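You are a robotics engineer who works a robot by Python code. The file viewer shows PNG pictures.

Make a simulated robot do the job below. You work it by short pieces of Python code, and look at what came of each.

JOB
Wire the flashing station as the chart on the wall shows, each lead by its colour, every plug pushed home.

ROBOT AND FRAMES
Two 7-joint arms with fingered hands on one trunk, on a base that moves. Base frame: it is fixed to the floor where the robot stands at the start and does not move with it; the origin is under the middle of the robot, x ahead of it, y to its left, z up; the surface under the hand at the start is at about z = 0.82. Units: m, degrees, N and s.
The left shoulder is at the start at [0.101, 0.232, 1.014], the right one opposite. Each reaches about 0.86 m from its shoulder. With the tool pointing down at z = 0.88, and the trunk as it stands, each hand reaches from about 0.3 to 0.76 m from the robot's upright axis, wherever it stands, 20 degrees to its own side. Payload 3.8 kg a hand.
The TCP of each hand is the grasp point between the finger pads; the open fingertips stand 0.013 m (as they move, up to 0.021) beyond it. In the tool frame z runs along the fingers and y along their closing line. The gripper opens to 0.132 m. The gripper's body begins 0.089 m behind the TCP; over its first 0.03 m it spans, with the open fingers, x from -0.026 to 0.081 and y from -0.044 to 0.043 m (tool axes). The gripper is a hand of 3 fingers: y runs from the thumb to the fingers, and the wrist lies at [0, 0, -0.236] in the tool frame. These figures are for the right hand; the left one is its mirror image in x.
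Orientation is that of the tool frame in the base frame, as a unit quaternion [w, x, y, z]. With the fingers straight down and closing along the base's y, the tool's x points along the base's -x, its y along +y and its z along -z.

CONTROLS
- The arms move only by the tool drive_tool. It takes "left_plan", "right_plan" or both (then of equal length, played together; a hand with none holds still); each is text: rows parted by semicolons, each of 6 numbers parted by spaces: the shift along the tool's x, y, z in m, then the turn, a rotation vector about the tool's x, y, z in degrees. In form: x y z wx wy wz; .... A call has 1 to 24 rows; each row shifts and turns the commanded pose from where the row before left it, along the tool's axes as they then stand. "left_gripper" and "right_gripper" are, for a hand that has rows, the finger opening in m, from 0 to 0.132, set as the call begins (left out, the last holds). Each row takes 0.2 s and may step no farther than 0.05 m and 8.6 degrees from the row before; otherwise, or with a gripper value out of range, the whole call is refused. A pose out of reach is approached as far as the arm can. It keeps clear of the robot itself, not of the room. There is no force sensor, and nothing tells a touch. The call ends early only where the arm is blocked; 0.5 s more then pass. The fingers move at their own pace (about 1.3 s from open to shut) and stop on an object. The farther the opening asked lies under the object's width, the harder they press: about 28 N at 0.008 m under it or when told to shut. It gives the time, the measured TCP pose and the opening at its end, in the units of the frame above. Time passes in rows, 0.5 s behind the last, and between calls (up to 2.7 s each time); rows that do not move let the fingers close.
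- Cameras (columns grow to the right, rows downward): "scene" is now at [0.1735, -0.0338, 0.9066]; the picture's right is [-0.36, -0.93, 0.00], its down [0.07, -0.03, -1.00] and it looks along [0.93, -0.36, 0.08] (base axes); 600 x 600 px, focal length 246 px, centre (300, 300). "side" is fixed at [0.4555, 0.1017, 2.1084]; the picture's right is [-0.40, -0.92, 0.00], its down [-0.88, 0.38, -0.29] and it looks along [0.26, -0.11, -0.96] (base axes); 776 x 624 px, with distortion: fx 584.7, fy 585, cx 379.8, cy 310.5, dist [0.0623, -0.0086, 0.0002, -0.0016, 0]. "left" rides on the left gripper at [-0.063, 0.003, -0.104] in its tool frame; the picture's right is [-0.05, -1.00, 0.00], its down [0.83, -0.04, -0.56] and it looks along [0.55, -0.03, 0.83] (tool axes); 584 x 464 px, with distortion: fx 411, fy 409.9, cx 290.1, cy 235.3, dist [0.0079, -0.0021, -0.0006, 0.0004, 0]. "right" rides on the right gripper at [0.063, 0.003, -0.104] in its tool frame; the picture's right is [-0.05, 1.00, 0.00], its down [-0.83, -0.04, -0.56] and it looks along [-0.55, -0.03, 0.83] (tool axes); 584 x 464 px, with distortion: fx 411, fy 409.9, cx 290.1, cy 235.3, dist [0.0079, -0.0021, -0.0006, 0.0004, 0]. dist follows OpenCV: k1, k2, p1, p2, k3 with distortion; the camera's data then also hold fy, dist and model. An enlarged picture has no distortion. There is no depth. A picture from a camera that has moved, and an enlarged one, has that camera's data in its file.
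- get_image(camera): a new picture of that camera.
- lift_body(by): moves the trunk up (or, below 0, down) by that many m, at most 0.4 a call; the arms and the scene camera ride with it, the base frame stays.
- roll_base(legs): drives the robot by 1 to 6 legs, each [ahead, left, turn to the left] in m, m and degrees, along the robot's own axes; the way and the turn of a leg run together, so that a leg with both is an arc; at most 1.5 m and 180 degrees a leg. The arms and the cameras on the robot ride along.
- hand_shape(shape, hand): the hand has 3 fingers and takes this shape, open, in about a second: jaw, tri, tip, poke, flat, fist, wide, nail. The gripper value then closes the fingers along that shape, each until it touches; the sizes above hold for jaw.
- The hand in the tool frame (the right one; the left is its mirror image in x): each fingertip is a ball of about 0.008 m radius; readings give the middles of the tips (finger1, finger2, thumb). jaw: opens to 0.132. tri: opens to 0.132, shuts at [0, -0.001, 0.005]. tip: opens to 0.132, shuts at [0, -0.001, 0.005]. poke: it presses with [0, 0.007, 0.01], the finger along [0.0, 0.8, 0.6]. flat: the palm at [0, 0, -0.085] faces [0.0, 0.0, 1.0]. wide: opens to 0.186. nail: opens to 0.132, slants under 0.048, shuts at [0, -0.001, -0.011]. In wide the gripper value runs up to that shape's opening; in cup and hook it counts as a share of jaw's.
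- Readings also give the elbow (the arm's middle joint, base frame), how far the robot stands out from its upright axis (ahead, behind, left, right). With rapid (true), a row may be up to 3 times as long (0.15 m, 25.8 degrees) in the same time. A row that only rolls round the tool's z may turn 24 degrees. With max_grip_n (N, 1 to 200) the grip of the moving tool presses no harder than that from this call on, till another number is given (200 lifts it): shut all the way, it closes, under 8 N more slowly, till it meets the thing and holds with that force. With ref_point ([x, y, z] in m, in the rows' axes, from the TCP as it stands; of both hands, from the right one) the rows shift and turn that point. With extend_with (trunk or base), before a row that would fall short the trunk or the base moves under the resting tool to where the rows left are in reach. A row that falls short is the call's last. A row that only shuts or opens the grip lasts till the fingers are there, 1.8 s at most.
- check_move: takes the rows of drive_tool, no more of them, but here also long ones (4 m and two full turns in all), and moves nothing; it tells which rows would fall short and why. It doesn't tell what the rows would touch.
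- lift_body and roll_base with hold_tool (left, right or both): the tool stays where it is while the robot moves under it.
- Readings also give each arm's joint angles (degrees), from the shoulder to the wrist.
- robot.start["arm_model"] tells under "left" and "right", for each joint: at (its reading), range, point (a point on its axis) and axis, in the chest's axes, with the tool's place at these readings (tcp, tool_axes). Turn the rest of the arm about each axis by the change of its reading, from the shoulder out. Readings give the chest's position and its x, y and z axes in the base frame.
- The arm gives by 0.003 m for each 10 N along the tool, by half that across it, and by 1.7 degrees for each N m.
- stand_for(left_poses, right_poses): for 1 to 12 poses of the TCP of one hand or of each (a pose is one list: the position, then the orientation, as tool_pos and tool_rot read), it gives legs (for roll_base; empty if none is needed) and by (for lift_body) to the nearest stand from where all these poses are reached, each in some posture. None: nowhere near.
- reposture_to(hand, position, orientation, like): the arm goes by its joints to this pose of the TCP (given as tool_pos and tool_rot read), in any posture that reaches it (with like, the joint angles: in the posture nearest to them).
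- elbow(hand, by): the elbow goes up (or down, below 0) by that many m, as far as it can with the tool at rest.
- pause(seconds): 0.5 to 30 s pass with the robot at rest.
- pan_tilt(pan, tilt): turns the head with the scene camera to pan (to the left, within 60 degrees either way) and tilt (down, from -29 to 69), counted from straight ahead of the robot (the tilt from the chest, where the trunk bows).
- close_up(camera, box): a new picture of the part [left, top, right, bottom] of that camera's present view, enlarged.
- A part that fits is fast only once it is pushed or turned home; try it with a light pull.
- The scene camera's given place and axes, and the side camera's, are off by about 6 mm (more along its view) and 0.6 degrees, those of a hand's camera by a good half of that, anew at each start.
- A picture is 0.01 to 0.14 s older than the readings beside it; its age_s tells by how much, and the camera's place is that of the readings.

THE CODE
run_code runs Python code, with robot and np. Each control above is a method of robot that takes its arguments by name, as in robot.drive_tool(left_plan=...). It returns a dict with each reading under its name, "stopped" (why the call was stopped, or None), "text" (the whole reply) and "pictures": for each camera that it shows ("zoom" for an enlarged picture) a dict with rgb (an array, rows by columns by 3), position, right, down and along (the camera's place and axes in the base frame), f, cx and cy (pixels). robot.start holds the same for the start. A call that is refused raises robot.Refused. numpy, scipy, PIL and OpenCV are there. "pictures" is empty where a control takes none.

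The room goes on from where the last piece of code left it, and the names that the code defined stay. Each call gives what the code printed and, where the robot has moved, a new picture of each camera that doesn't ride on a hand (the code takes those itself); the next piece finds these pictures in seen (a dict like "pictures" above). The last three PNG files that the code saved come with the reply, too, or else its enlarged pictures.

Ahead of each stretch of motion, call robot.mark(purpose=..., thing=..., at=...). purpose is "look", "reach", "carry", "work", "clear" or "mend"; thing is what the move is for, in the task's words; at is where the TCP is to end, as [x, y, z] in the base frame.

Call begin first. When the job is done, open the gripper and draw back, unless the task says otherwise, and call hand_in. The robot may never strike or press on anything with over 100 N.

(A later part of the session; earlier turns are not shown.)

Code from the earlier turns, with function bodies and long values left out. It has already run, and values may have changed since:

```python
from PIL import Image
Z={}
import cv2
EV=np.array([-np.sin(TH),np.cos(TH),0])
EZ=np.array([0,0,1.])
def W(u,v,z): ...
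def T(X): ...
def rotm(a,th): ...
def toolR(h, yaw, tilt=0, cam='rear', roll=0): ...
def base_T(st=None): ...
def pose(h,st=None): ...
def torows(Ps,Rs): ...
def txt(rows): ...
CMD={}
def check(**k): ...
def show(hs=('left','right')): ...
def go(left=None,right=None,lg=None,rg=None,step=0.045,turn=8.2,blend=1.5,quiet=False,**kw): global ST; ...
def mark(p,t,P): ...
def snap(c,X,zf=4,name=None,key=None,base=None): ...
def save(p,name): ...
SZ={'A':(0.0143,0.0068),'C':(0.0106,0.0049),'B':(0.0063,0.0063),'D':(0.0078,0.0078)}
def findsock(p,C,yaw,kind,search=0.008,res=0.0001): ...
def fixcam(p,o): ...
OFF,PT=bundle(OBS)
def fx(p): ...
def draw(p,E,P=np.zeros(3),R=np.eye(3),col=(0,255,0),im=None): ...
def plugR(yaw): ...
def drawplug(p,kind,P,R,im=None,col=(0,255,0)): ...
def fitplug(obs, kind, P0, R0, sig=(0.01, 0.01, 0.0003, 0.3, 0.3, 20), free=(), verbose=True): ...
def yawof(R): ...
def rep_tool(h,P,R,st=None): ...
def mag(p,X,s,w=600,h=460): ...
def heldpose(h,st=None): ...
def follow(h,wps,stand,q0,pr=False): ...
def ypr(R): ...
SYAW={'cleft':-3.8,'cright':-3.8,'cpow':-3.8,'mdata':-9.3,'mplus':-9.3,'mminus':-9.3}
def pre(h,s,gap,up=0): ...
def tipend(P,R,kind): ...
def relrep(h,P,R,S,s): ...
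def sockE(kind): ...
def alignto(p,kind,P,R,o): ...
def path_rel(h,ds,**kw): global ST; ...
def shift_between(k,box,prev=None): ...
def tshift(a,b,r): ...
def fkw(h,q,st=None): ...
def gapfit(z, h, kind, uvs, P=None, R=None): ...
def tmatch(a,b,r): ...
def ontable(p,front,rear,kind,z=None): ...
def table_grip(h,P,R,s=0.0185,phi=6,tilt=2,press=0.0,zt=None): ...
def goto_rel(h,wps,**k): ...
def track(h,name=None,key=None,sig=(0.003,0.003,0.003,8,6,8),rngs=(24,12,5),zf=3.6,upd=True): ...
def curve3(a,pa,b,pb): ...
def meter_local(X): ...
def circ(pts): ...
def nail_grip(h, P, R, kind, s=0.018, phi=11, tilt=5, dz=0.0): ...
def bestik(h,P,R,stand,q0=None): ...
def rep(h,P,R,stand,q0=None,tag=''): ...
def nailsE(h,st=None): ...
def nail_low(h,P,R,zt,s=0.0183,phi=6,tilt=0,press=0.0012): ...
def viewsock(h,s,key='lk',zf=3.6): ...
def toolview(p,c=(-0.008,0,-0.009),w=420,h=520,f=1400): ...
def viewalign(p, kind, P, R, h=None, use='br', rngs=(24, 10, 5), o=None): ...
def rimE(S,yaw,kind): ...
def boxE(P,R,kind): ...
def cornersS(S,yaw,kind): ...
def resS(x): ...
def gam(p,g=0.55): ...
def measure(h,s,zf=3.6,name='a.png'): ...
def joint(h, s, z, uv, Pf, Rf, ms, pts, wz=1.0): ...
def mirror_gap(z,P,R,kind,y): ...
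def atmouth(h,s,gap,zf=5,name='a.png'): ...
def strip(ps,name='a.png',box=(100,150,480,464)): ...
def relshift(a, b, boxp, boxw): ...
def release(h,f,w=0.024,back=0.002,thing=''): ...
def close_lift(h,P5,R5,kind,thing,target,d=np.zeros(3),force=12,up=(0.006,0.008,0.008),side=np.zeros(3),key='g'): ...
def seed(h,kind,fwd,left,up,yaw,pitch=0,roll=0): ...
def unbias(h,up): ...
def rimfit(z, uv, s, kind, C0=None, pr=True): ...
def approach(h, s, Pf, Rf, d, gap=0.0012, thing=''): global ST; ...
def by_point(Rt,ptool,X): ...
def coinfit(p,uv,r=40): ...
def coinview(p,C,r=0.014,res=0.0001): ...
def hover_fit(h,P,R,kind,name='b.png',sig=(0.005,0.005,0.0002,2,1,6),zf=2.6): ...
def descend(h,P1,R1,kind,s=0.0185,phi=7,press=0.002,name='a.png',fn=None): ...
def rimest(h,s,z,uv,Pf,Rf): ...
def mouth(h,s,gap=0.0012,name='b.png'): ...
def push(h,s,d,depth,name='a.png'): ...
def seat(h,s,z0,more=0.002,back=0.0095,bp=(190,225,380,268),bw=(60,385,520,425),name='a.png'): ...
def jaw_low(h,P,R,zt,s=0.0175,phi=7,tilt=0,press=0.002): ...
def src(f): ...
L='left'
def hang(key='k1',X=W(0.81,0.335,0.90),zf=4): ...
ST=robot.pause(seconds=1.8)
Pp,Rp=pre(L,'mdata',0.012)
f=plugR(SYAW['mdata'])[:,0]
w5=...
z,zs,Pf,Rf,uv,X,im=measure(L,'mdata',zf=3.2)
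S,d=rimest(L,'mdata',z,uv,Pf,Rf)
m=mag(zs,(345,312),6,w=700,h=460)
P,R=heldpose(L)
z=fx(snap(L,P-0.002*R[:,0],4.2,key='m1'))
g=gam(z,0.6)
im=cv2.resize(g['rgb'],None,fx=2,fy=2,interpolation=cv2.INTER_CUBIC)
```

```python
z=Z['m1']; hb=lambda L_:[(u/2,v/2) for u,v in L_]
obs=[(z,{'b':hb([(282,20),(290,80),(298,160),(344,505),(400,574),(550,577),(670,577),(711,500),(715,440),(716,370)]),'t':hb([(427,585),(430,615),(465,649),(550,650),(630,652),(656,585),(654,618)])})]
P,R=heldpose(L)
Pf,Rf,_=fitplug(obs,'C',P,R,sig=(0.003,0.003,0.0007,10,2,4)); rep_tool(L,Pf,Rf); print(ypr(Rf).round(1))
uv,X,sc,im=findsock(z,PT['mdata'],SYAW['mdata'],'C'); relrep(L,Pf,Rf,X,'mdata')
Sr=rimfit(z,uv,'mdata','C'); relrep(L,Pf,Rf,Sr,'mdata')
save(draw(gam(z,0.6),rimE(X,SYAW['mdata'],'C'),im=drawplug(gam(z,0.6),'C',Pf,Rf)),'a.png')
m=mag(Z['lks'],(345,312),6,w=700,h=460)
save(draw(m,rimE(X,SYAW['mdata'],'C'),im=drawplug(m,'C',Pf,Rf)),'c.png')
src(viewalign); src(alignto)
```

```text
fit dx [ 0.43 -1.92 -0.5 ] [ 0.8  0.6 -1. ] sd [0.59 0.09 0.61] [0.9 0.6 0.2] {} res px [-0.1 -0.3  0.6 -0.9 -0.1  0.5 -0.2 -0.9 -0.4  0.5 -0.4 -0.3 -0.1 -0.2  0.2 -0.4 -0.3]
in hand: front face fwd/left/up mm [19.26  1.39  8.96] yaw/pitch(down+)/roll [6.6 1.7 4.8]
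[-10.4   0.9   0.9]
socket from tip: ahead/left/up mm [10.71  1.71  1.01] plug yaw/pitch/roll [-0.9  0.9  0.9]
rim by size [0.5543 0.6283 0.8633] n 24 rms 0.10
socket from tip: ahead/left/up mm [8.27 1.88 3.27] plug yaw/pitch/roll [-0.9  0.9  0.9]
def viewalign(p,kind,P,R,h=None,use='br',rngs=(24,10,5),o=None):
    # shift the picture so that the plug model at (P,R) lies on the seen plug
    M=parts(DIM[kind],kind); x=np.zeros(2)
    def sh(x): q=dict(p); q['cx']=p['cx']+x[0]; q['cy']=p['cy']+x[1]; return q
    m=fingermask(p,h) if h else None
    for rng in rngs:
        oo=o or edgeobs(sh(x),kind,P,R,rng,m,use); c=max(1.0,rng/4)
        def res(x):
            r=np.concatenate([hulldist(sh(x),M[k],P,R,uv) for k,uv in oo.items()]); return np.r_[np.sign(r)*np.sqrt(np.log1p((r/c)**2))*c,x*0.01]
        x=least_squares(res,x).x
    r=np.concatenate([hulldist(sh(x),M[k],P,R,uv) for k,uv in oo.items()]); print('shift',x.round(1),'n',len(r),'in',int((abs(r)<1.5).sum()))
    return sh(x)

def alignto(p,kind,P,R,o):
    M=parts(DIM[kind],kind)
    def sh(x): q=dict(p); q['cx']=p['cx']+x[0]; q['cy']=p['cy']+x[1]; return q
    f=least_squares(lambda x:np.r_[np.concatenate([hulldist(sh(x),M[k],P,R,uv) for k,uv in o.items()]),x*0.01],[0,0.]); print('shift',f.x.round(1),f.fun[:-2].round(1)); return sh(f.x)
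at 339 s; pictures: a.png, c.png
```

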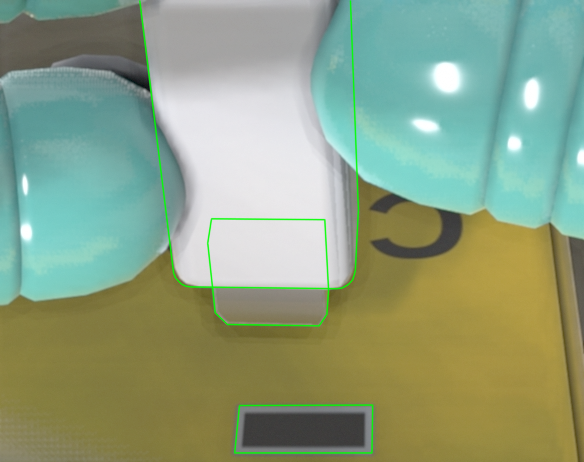

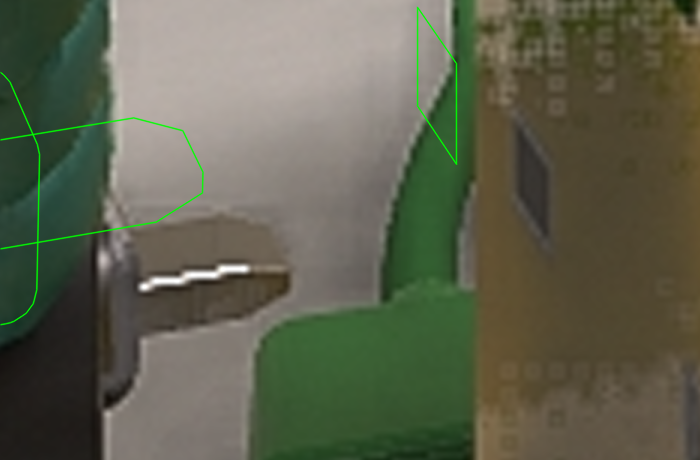

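```python
z=fx(Z['m1']); obs[0]=(z,obs[0][1])
Pf,Rf,_=fitplug(obs,'C',P,R,sig=(0.003,0.003,0.0007,10,2,4)); rep_tool(L,Pf,Rf); print(ypr(Rf).round(1))
uv,X,sc,im=findsock(z,PT['mdata'],SYAW['mdata'],'C')
Sr=rimfit(z,uv,'mdata','C'); relrep(L,Pf,Rf,Sr,'mdata')
m=mag(fx(Z['lks']),(345,312),6,w=700,h=460)
ms=alignto(m,'C',Pf,Rf,{'t':[(220,213),(265,226),(289,262),(290,288),(240,315),(150,335),(150,228)]})
w_,h_=SZ['C']
S,d=joint(L,'mdata',z,uv,Pf,Rf,ms,[((w_/2,h_/2),(513,112)),((-w_/2,h_/2),(550,157)),((-w_/2,-h_/2),(550,251)),((w_/2,-h_/2),(514,204))])
save(draw(ms,rimE(S,SYAW['mdata'],'C'),im=drawplug(ms,'C',Pf,Rf)),'c.png')
c=np.array(z['position']); print('RK',np.linalg.norm(S-c)/np.linalg.norm(Sr-c))
```

```text
fit dx [ 0.79 -0.16 -0.12] [ 1.4  0.2 -0.7] sd [0.51 0.07 0.52] [0.9 0.6 0.2] {} res px [-0.1 -0.3  0.7 -0.6  0.   0.5 -0.4 -0.5 -0.2  0.8 -0.2 -0.   0.  -0.2  0.2 -0.3 -0.1]
in hand: front face fwd/left/up mm [19.4   3.15  9.46] yaw/pitch(down+)/roll [6.9 1.3 5.4]
[-10.1   0.5   1.4]
rim by size [0.5546 0.6301 0.8641] n 24 rms 0.15
socket from tip: ahead/left/up mm [8.   1.92 3.6 ] plug yaw/pitch/roll [-0.6  0.5  1.4]
shift [ 17.6 -16.4] [-0.  -2.   1.1 -0.2 -3.7 -0.3 -2.5]
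[0.5577 0.6293 0.8613] [ 0.2  0.9 -0.5 -4.1  0.5  1.6  0.5  4.4 -1.  -1.1]
socket from tip: ahead/left/up mm [11.17  1.65  0.84] plug yaw/pitch/roll [-0.6  0.5  1.4]
RK 1.0313002436972345
at 339 s; pictures: c.png
```

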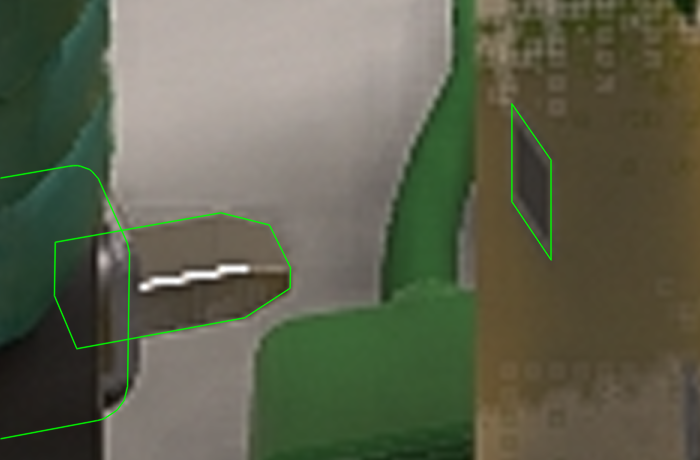

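```python
RKL={'C':1.031,'A':1.028,'B':1.03,'D':1.03}
S=approach(L,'mdata',Pf,Rf,d,gap=0.0015,thing='grey lead, small plug')
P,R=heldpose(L); z=fx(snap(L,P+0.002*R[:,0],5,key='m1'))
g=gam(z,0.6); im=cv2.resize(g['rgb'],None,fx=2,fy=2,interpolation=cv2.INTER_CUBIC); Image.fromarray(im).save('a.png')
zs=fx(snap('scene',tipend(P,R,'C'),6,key='m1s')); m=mag(zs,tipend(P,R,'C'),7,w=700,h=460); save(m,'b.png')
```

```text
left [0.5304 0.633  0.8519] err [1.3 0.6 0.1] mm 0.2 deg w 0.007 q [77.5, 94.6, -61.3, 94.8, -77.2, 78.3, 72.6] elb [0.234 0.628 1.138] tips [[-0.012, 0.0096, -0.0108], [0.0117, 0.0107, -0.0114], [-0.0004, -0.0143, -0.0117]]
at 340 s; pictures: scene, side, a.png, b.png
```

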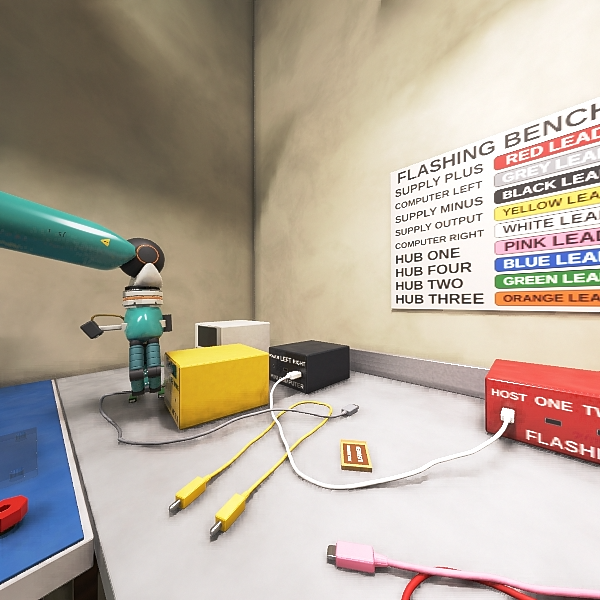

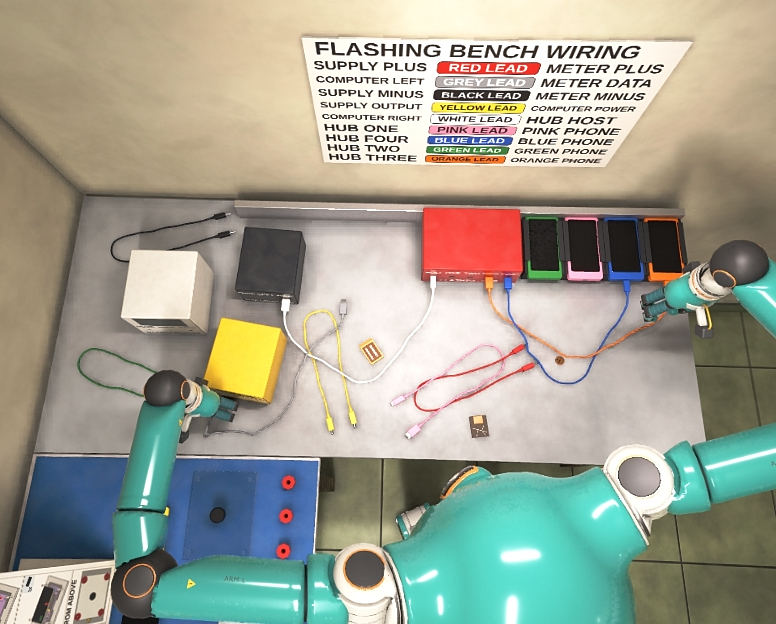

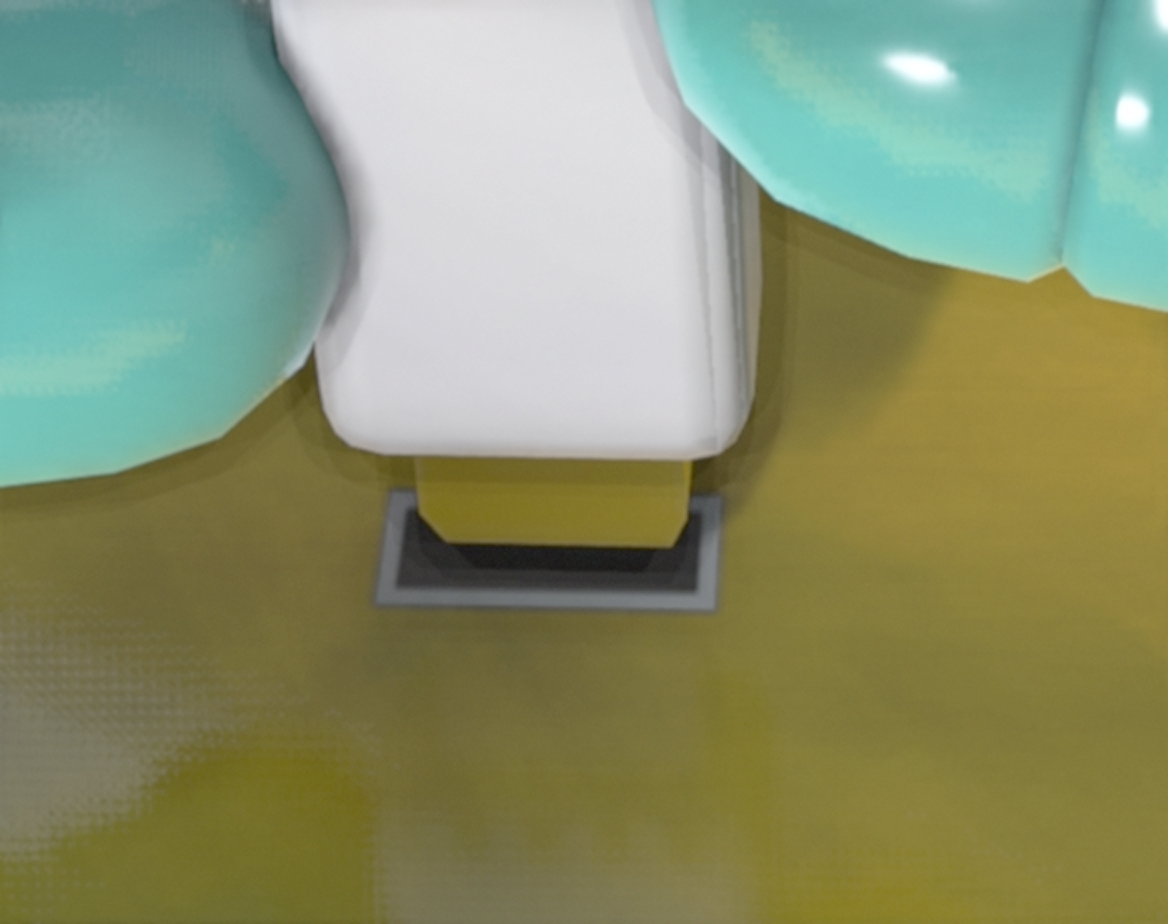

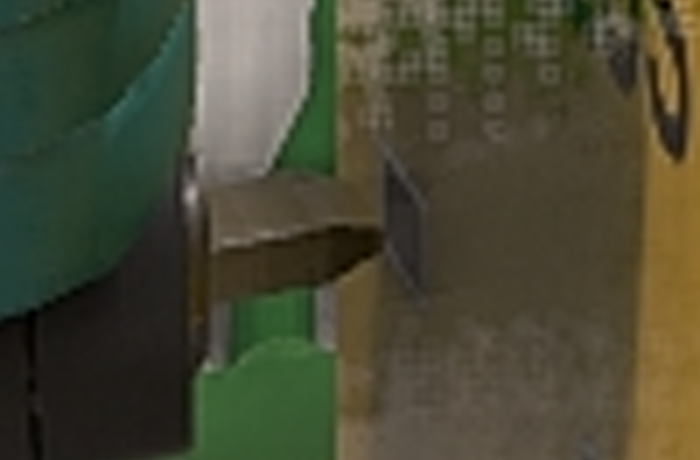

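```python
P,R=heldpose(L)
za=alignto(z,'C',P,R,{'b':hb([(316,360),(322,400),(400,456),(550,458),(690,460),(755,380),(761,270),(760,210),(274,20)]),'t':hb([(416,470),(418,505),(450,544),(560,546),(665,548),(691,470),(689,510)])})
Rs=plugR(SYAW['mdata']); uv,X,sc,im=findsock(za,tipend(P,R,'C')+0.0018*Rs[:,0],SYAW['mdata'],'C',search=0.003); print(uv,sc)
ms=alignto(m,'C',P,R,{'t':[(215,182),(300,170),(345,180),(385,230),(385,245),(330,280),(230,298)]})
S,d=joint(L,'mdata',za,uv,P,R,ms,[((w_/2,h_/2),(383,145)),((-w_/2,h_/2),(427,200)),((-w_/2,-h_/2),(427,307)),((w_/2,-h_/2),(384,252))])
Sr=rimfit(za,uv,'mdata','C',C0=X,pr=False); c=np.array(za['position']); d2=relrep(L,P,R,c+(Sr-c)*1.031,'mdata')
save(draw(ms,rimE(S,SYAW['mdata'],'C'),im=drawplug(ms,'C',P,R)),'c.png'); g=gam(za,0.6); save(draw(g,rimE(S,SYAW['mdata'],'C'),im=drawplug(g,'C',P,R)),'a.png')
```

```text
shift [0.6 0.7] [-0.4 -0.9  0.1  0.1  0.1 -0.5 -0.5  0.2 -0.8  0.5  1.4  0.2 -0.3 -0.1  0.1  0.6]
[275.5576 276.6517] 1.121620535850525
shift [ 19.2 -17. ] [ 0.7 -3.  -2.6  1.2  1.1 -1.5 -3.2]
[0.5579 0.6296 0.8612] [-0.1 -2.   0.1 -5.2  0.9  0.1  0.9  4.8 -0.4 -1.7]
socket from tip: ahead/left/up mm [ 1.31 -0.45 -0.65] plug yaw/pitch/roll [-0.1 -0.3  0.1]
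socket from tip: ahead/left/up mm [ 0.77 -0.43 -0.18] plug yaw/pitch/roll [-0.1 -0.3  0.1]
at 340 s; pictures: c.png, a.png
```

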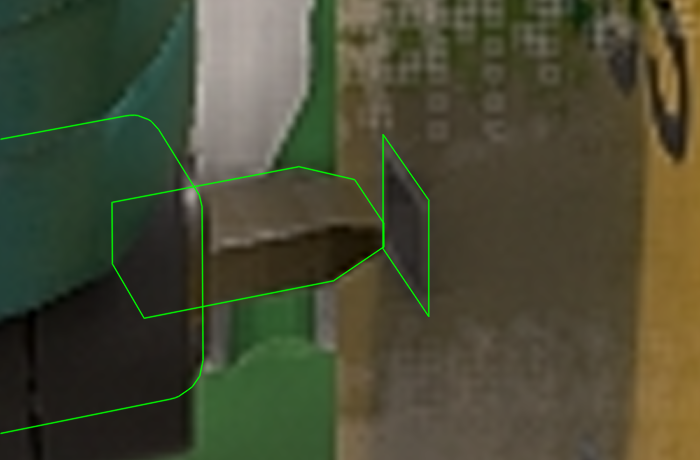

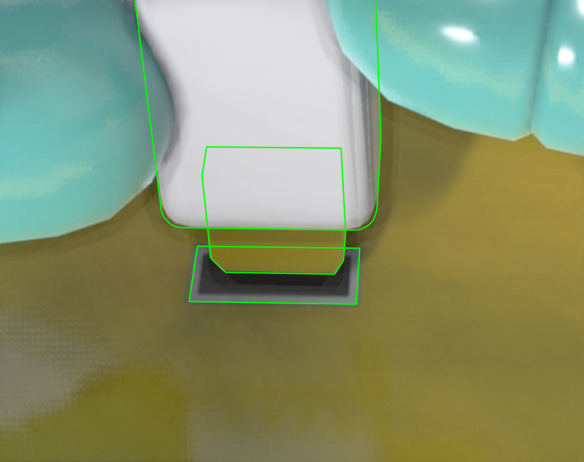

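```python
PT['mdata']=S.copy()
z0=push(L,'mdata',np.array([0.00125,-0.0004,-0.0005]),0.0105)
zs=fx(snap('scene',S,6,key='m2s')); m=mag(zs,S,4,w=700,h=460); save(m,'b.png')
```

```text
left [0.536  0.6318 0.8509] err [-4.6  1.8 -0.4] mm 0.3 deg w 0.0068 q [78.2, 93.0, -61.2, 93.6, -77.9, 79.3, 73.2] elb [0.24  0.627 1.132] tips [[-0.012, 0.0096, -0.0108], [0.0121, 0.0103, -0.0109], [0.0, -0.0124, -0.0132]]
at 341 s; pictures: scene, side, a.png, b.png
```

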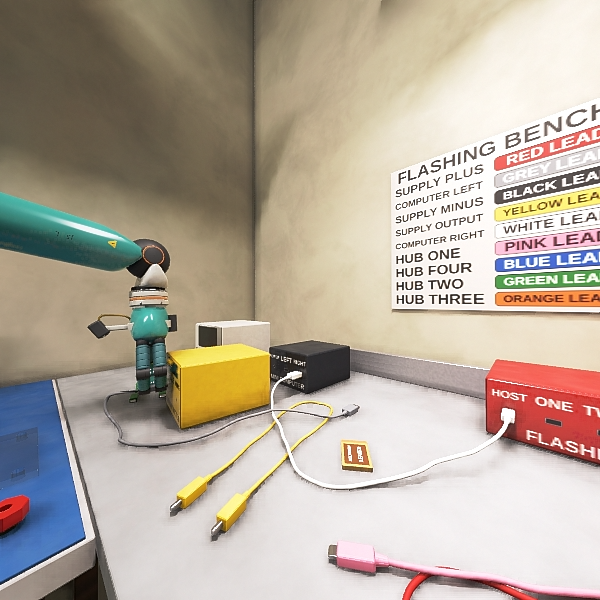

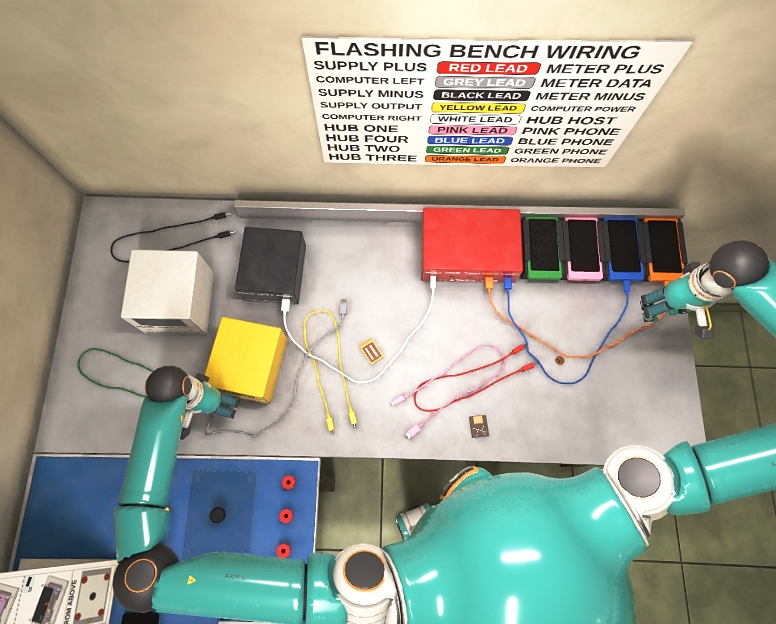

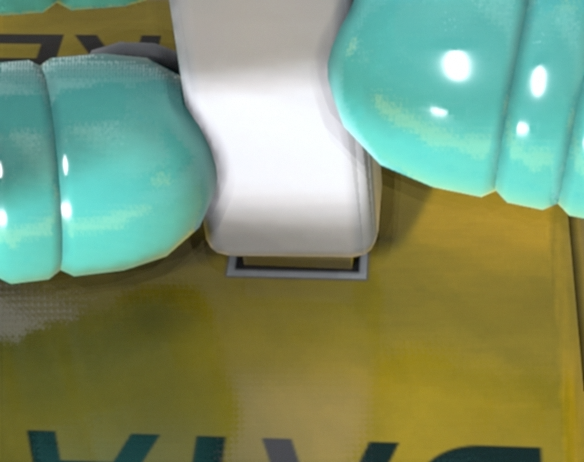

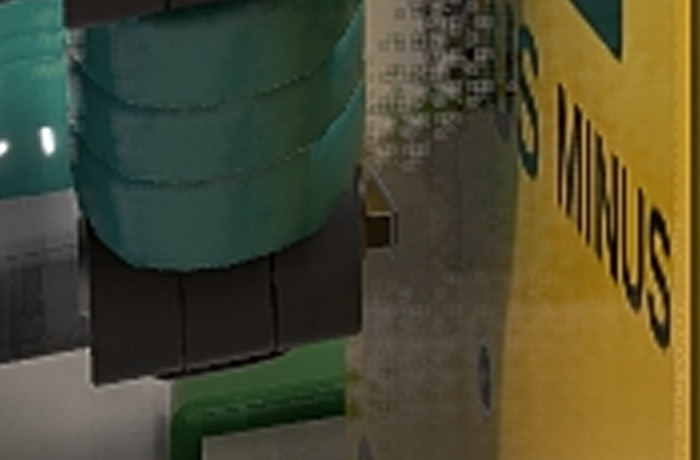

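```python
zz=snap('side',W(0.62,0.56,0.86),3.6,key='g3')
a=Z['g1']['rgb']; b=Z['g3']['rgb']
def pm(a,b,box,s=25):
    x0,y0,x1,y1=box; t=a[y0:y1,x0:x1]; r=cv2.matchTemplate(b[max(y0-s,0):y1+s,max(x0-s,0):x1+s],t,cv2.TM_CCOEFF_NORMED); j,i=np.unravel_index(r.argmax(),r.shape); return i-min(s,x0),j-min(s,y0),round(float(r.max()),2)
for box in [(245,130,295,175),(455,170,505,205),(410,425,455,470),(300,20,360,70)]: print(box,pm(a,b,box))
Image.fromarray(np.hstack([a,b])).save('a.png')
P,R=heldpose(L); gapfit(z0,L,'C',[(230,277),(366,280)])
```

```text
(245, 130, 295, 175) (np.int64(1), np.int64(-2), 0.98)
(455, 170, 505, 205) (np.int64(0), np.int64(-1), 0.98)
(410, 425, 455, 470) (np.int64(-1), np.int64(-1), 0.96)
(300, 20, 360, 70) (np.int64(0), np.int64(0), 0.99)
gap mm 2.64 [-0.5  0.5]
at 341 s; pictures: a.png
```

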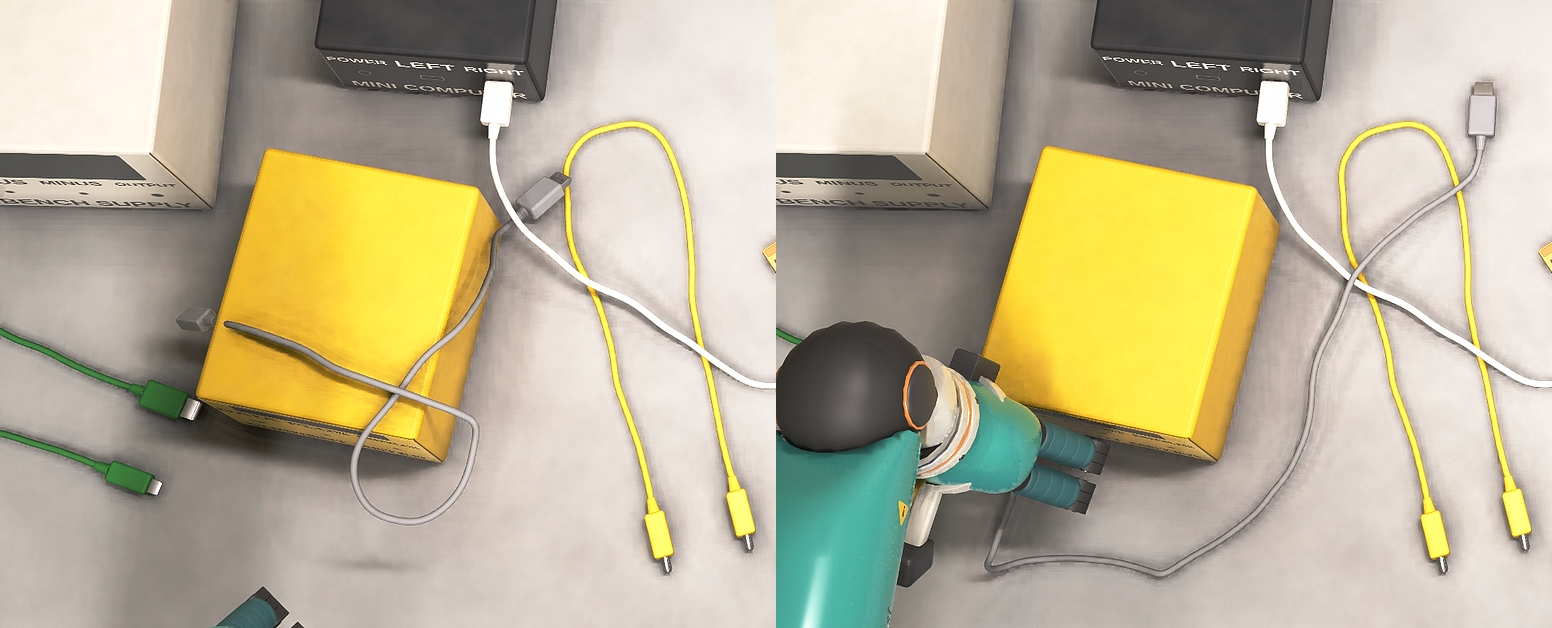

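```python
def meterchk():
    zz=snap('side',W(0.62,0.56,0.86),3.6,key='g3'); a=Z['g1']['rgb']; b=Z['g3']['rgb']
    print('meter px (1.7/mm)',[pm(a,b,box) for box in [(245,130,295,175),(455,170,505,205),(410,425,455,470)]],'computer',pm(a,b,(300,20,360,70)))
f=plugR(SYAW['mdata'])[:,0]
path_rel(L,[0.0035*f]); show((L,))
z1,zs=viewsock(L,'mdata',zf=4); save(gam(z1,0.8),'a.png'); meterchk()
```

```text
left [0.5404 0.6305 0.851 ] err [-3.7  1.1 -0.3] mm 0.3 deg w 0.0067 q [78.5, 92.2, -61.1, 92.8, -78.2, 79.7, 73.3] elb [0.243 0.622 1.132] tips [[-0.012, 0.0096, -0.0108], [0.0121, 0.0103, -0.0109], [0.0, -0.0124, -0.0132]]
meter px (1.7/mm) [(np.int64(6), np.int64(-8), 0.98), (np.int64(0), np.int64(-3), 0.92), (np.int64(-3), np.int64(-4), 0.95)] computer (np.int64(0), np.int64(0), 0.99)
at 343 s; pictures: scene, side, a.png
```

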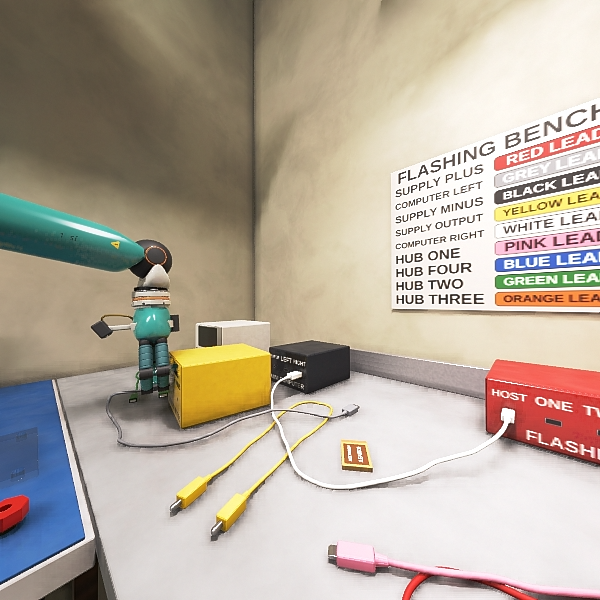

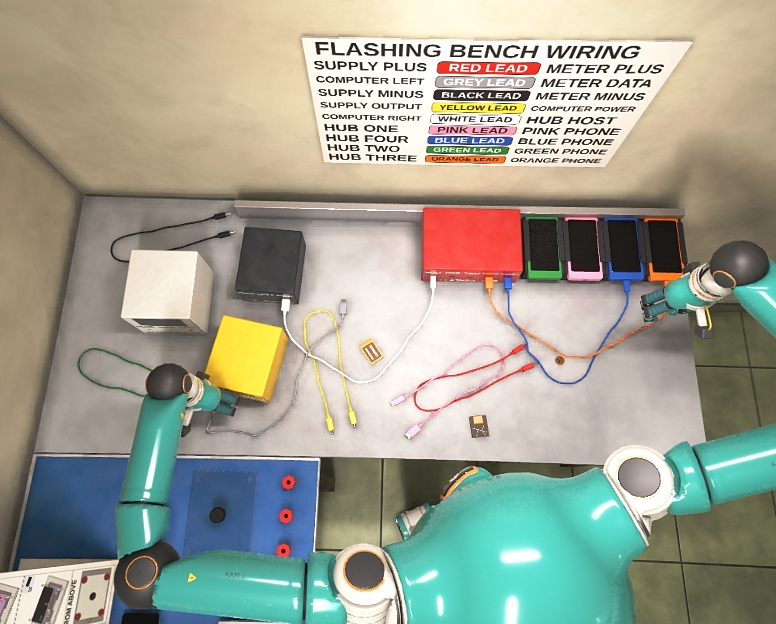

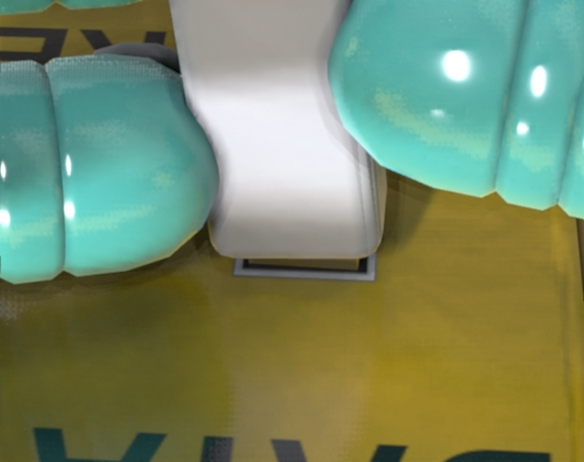

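```python
Rt='right'
Rst=toolR(Rt,67,55); Pst=W(0.655,0.548,0.9395)
ws=[(W(0.68,0.05,1.07),toolR(Rt,35,20)),(W(0.665,0.38,1.03),toolR(Rt,62,48)),(Pst+0.03*EZ-0.015*EV,Rst,0.035),(Pst+0.004*EZ,Rst,0.012)]
Pc,Rc=CMD[L]
check(right=ws,left=[(Pc-0.004*f,Rc)])
o=follow(Rt,[pose(Rt)]+ws,tuple(base_T()),ST['right_joint angles'],pr=True)
```

```text
N 23 every row is in reach
left fingertips at the last pose, as now bent (base frame): [[0.739, 0.348, 0.862], [0.758, 0.332, 0.863], [0.764, 0.357, 0.863]]
right fingertips at the last pose, as now bent (base frame): [[0.808, 0.235, 0.932], [0.818, 0.245, 0.951], [0.839, 0.211, 0.941]]
[ 0.23  0.05 20.4 ] N 23 worst 0.0 0.0 at 19 qmin [ 97.   8. -75.  70.  43. -99. -51.] qmax [115. 123. -46. 130. 118. -49. -21.]
[[ 97. 123. -55. 117. 118. -99. -51.   0.   0.]
 [101. 112. -49. 126. 117. -97. -39.   0.   0.]
 [110.  88. -47. 130. 108. -98. -26.   0.   0.]
 [115.  67. -52. 128.  93. -93. -21.   0.   0.]
 [115.  49. -59. 121.  73. -84. -23.   0.   0.]
 [115.  34. -66. 107.  56. -72. -29.   0.   0.]
 [114.  20. -70.  89.  47. -61. -32.   0.   0.]
 [114.  10. -74.  73.  44. -51. -34.   0.   0.]]
at 345 s; pictures: scene, side
```

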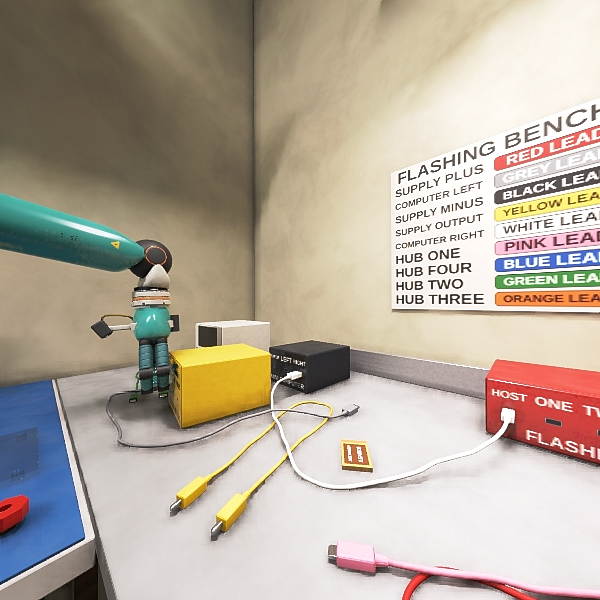

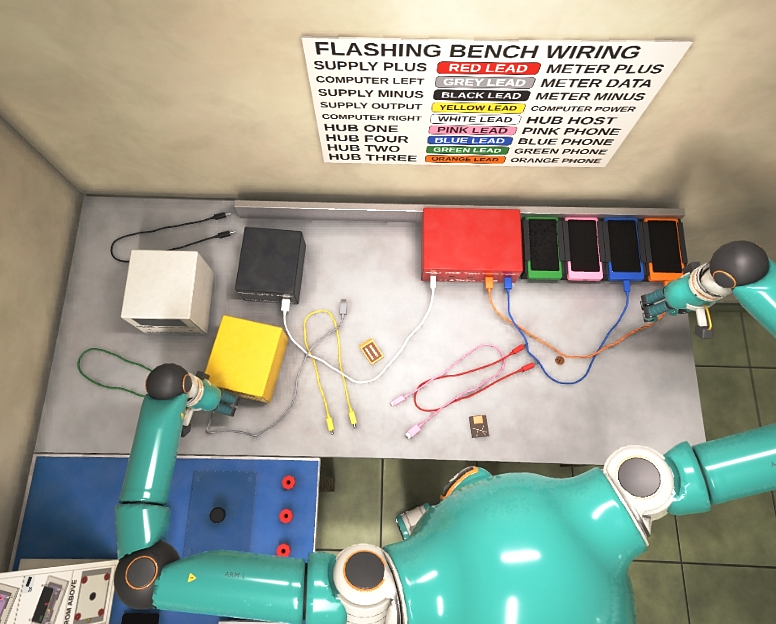

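```python
mark('reach','meter, to hold it steady',Pst)
go(right=ws,left=[(Pc-0.004*f,Rc)],rg=0.004)
path_rel(Rt,[-0.005*EZ,-0.005*EZ]); show((Rt,L))
zs=fx(snap('scene',Pst,4,name='b.png')); z1,zs=viewsock(L,'mdata',zf=4); save(gam(z1,0.8),'a.png'); meterchk()
```

```text
rows 23 clock 349.9
left [0.5408 0.6305 0.8518] err [0.7 0.4 0.5] mm 0.1 deg w 0.0066 q [78.1, 92.5, -61.1, 93.3, -78.1, 79.2, 73.3] elb [0.239 0.629 1.136] tips [[-0.012, 0.0096, -0.0108], [0.0121, 0.0103, -0.0109], [0.0, -0.0135, -0.0137]]
right [0.6534 0.5482 0.9452] err [-1.6  0.2  1.7] mm 0.4 deg w 0.0035 q [110.6, 7.4, -71.8, 70.6, 41.3, -51.5, -36.1] elb [0.632 0.076 1.078] tips [[0.0126, 0.0096, 0.0056], [-0.0121, 0.0097, 0.0052], [-0.0002, -0.0106, 0.0037]]
right [0.6537 0.5478 0.9374] err [-1.3 -0.2  3.9] mm 0.2 deg w 0.0036 q [109.8, 7.1, -72.0, 70.5, 40.2, -50.9, -35.5] elb [0.634 0.074 1.077] tips [[0.0126, 0.0096, 0.0056], [-0.0121, 0.0097, 0.0052], [-0.0002, -0.0106, 0.0037]]
left [0.5408 0.6304 0.852 ] err [0.6 0.3 0.7] mm 0.2 deg w 0.0062 q [78.1, 92.5, -61.1, 93.2, -78.1, 79.2, 73.3] elb [0.239 0.629 1.136] tips [[-0.012, 0.0096, -0.0108], [0.0121, 0.0103, -0.0109], [0.0, -0.0135, -0.0137]]
meter px (1.7/mm) [(np.int64(6), np.int64(-8), 0.98), (np.int64(-10), np.int64(19), 0.4), (np.int64(-3), np.int64(-4), 0.93)] computer (np.int64(0), np.int64(0), 0.99)
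at 351 s; pictures: scene, side, b.png, a.png
```

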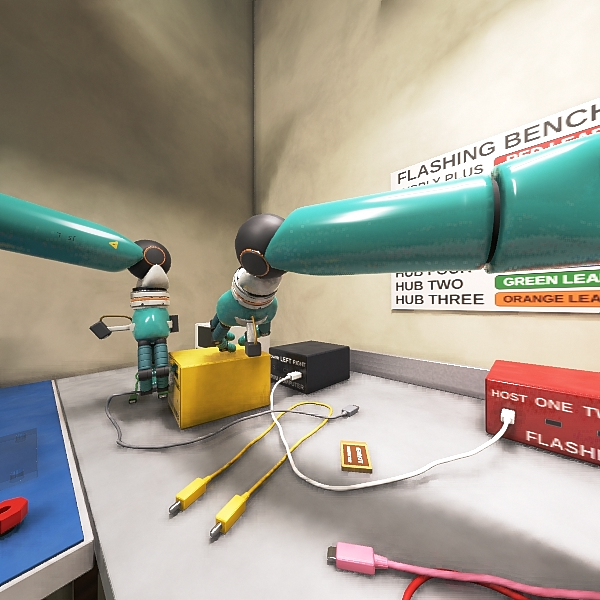

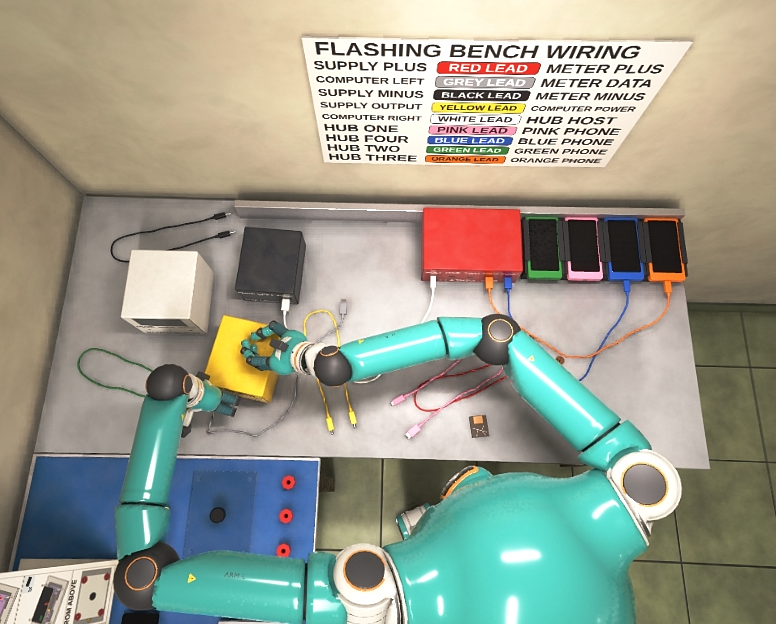

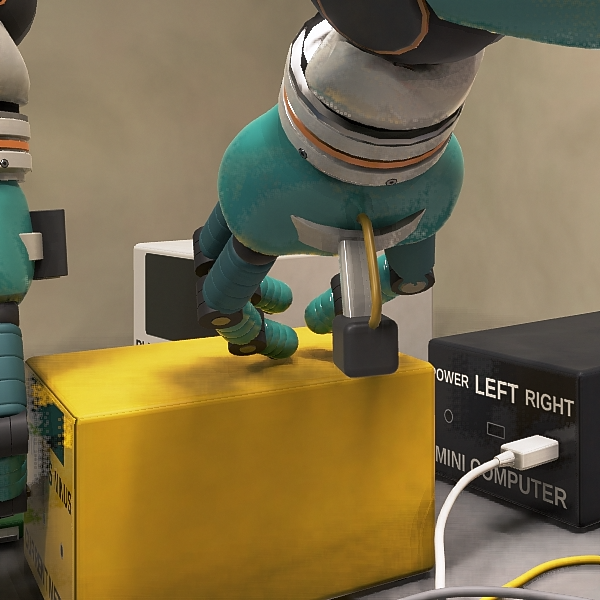

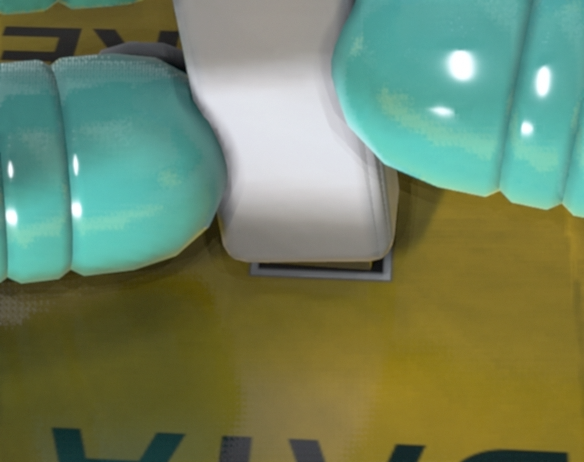

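```python
SYAW['mdata']=SYAW['mplus']=SYAW['mminus']=-11.3; f=plugR(-11.3)[:,0]
mark('work','grey lead, small plug',pose(L)[0]+0.003*f)
Pc,Rc=CMD[L]; piv=heldpose(L)[0]+0.003*f; Ps=[Pc];Rs_=[Rc]
for a,dd in ((-1.0,0),(-2.2,0.001),(-2.2,0.004),(-2.2,0.007),(-2.2,0.0095)):
    Q=rotm(EZ,np.radians(a)); Ps.append(piv+Q@(Pc-piv)+dd*f); Rs_.append(Q@Rc)
Pr,Rr=CMD[Rt]; Prs=np.array([Pr-min(i,2)*0.002*EZ for i in range(6)])
ST=robot.drive_tool(left_plan=txt(torows(np.array(Ps),np.array(Rs_))),right_plan=txt(torows(Prs,np.array([Rr]*6)))); CMD[L]=(Ps[-1],Rs_[-1]); CMD[Rt]=(Prs[-1],Rr); show()
z0,zs=viewsock(L,'mdata',zf=4); save(gam(z0,0.8),'a.png'); meterchk()
```

```text
left [0.5431 0.6306 0.8492] err [-6.5  1.5 -2.1] mm 0.3 deg w 0.0065 q [78.5, 91.1, -61.0, 91.7, -78.6, 80.2, 71.0] elb [0.25  0.627 1.131] tips [[-0.012, 0.0096, -0.0108], [0.0121, 0.0103, -0.0109], [0.0005, -0.0132, -0.0125]]
right [0.6507 0.5481 0.9387] err [-4.3  0.1  9.2] mm 0.7 deg w 0.0035 q [109.5, 7.0, -72.0, 70.5, 39.6, -50.6, -35.3] elb [0.631 0.075 1.073] tips [[0.0119, 0.0088, 0.0044], [-0.0121, 0.0097, 0.0052], [-0.0002, -0.0106, 0.0037]]
meter px (1.7/mm) [(np.int64(6), np.int64(-8), 0.98), (np.int64(-11), np.int64(22), 0.41), (np.int64(-3), np.int64(-4), 0.92)] computer (np.int64(0), np.int64(0), 0.99)
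at 352 s; pictures: scene, side, a.png
```

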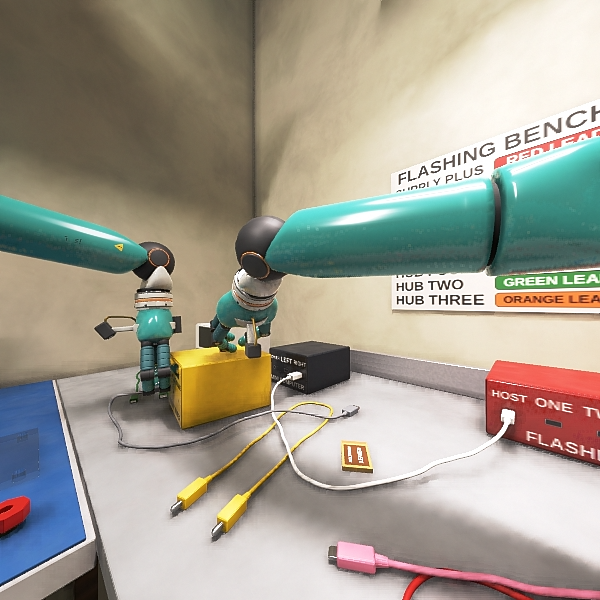

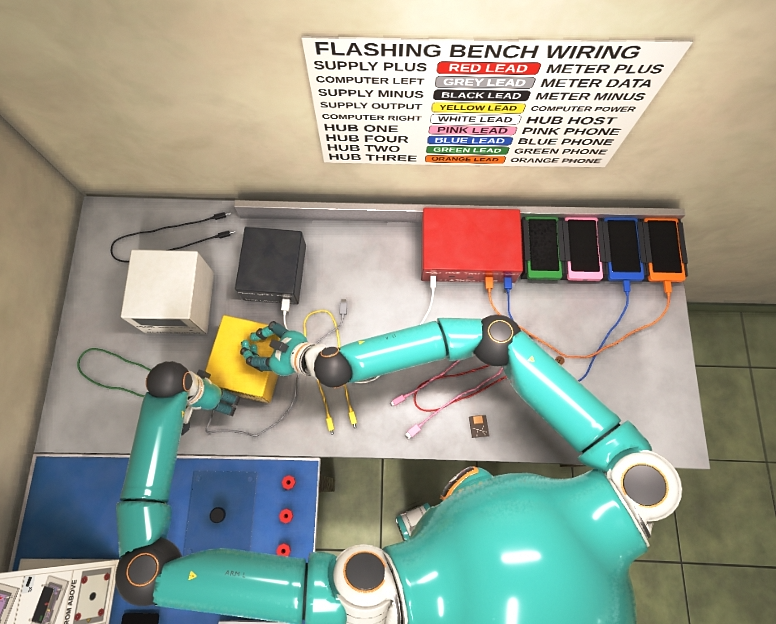

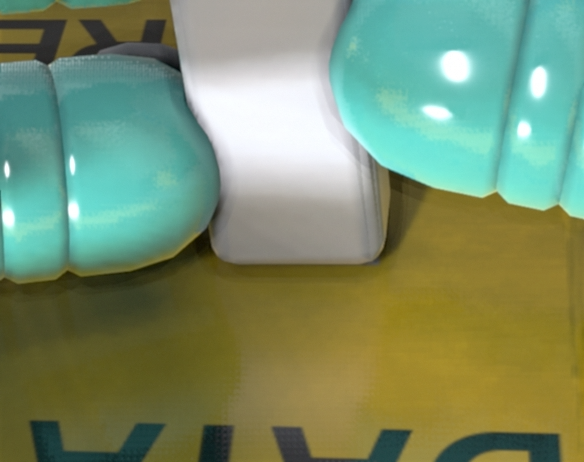

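```python
path_rel(L,[0.003*f+0.0008*EZ]); show()
z1,zs=viewsock(L,'mdata',zf=4); meterchk()
Image.fromarray(np.vstack([cv2.resize(gam(zz,0.6)['rgb'][215:330,170:430],None,fx=4,fy=4,interpolation=cv2.INTER_CUBIC) for zz in (z0,z1)])).save('a.png')
print(relshift(z0,z1,(225,215,375,262),(30,415,560,460)))
save(mag(zs,PT['mdata']+0.004*f,4),'b.png')
```

```text
left [0.5438 0.6322 0.8491] err [-8.7  3.7 -3. ] mm 0.4 deg w 0.0065 q [78.7, 90.8, -61.0, 91.3, -78.7, 80.6, 71.0] elb [0.251 0.627 1.129] tips [[-0.012, 0.0096, -0.0108], [0.0121, 0.0103, -0.0109], [0.0005, -0.0132, -0.0125]]
right [0.6503 0.5478 0.939 ] err [-4.7 -0.2  9.5] mm 0.6 deg w 0.0025 q [109.6, 7.1, -72.0, 70.6, 39.7, -50.7, -35.3] elb [0.632 0.077 1.073] tips [[0.0119, 0.0084, 0.0055], [-0.0121, 0.0097, 0.0052], [-0.0002, -0.0106, 0.0037]]
meter px (1.7/mm) [(np.int64(6), np.int64(-8), 0.98), (np.int64(-11), np.int64(22), 0.41), (np.int64(-3), np.int64(-4), 0.92)] computer (np.int64(0), np.int64(0), 0.99)
[(np.int64(-3), np.int64(-4), 0.96), (np.int64(-4), np.int64(-10), 0.99)]
at 352 s; pictures: scene, side, a.png, b.png
```

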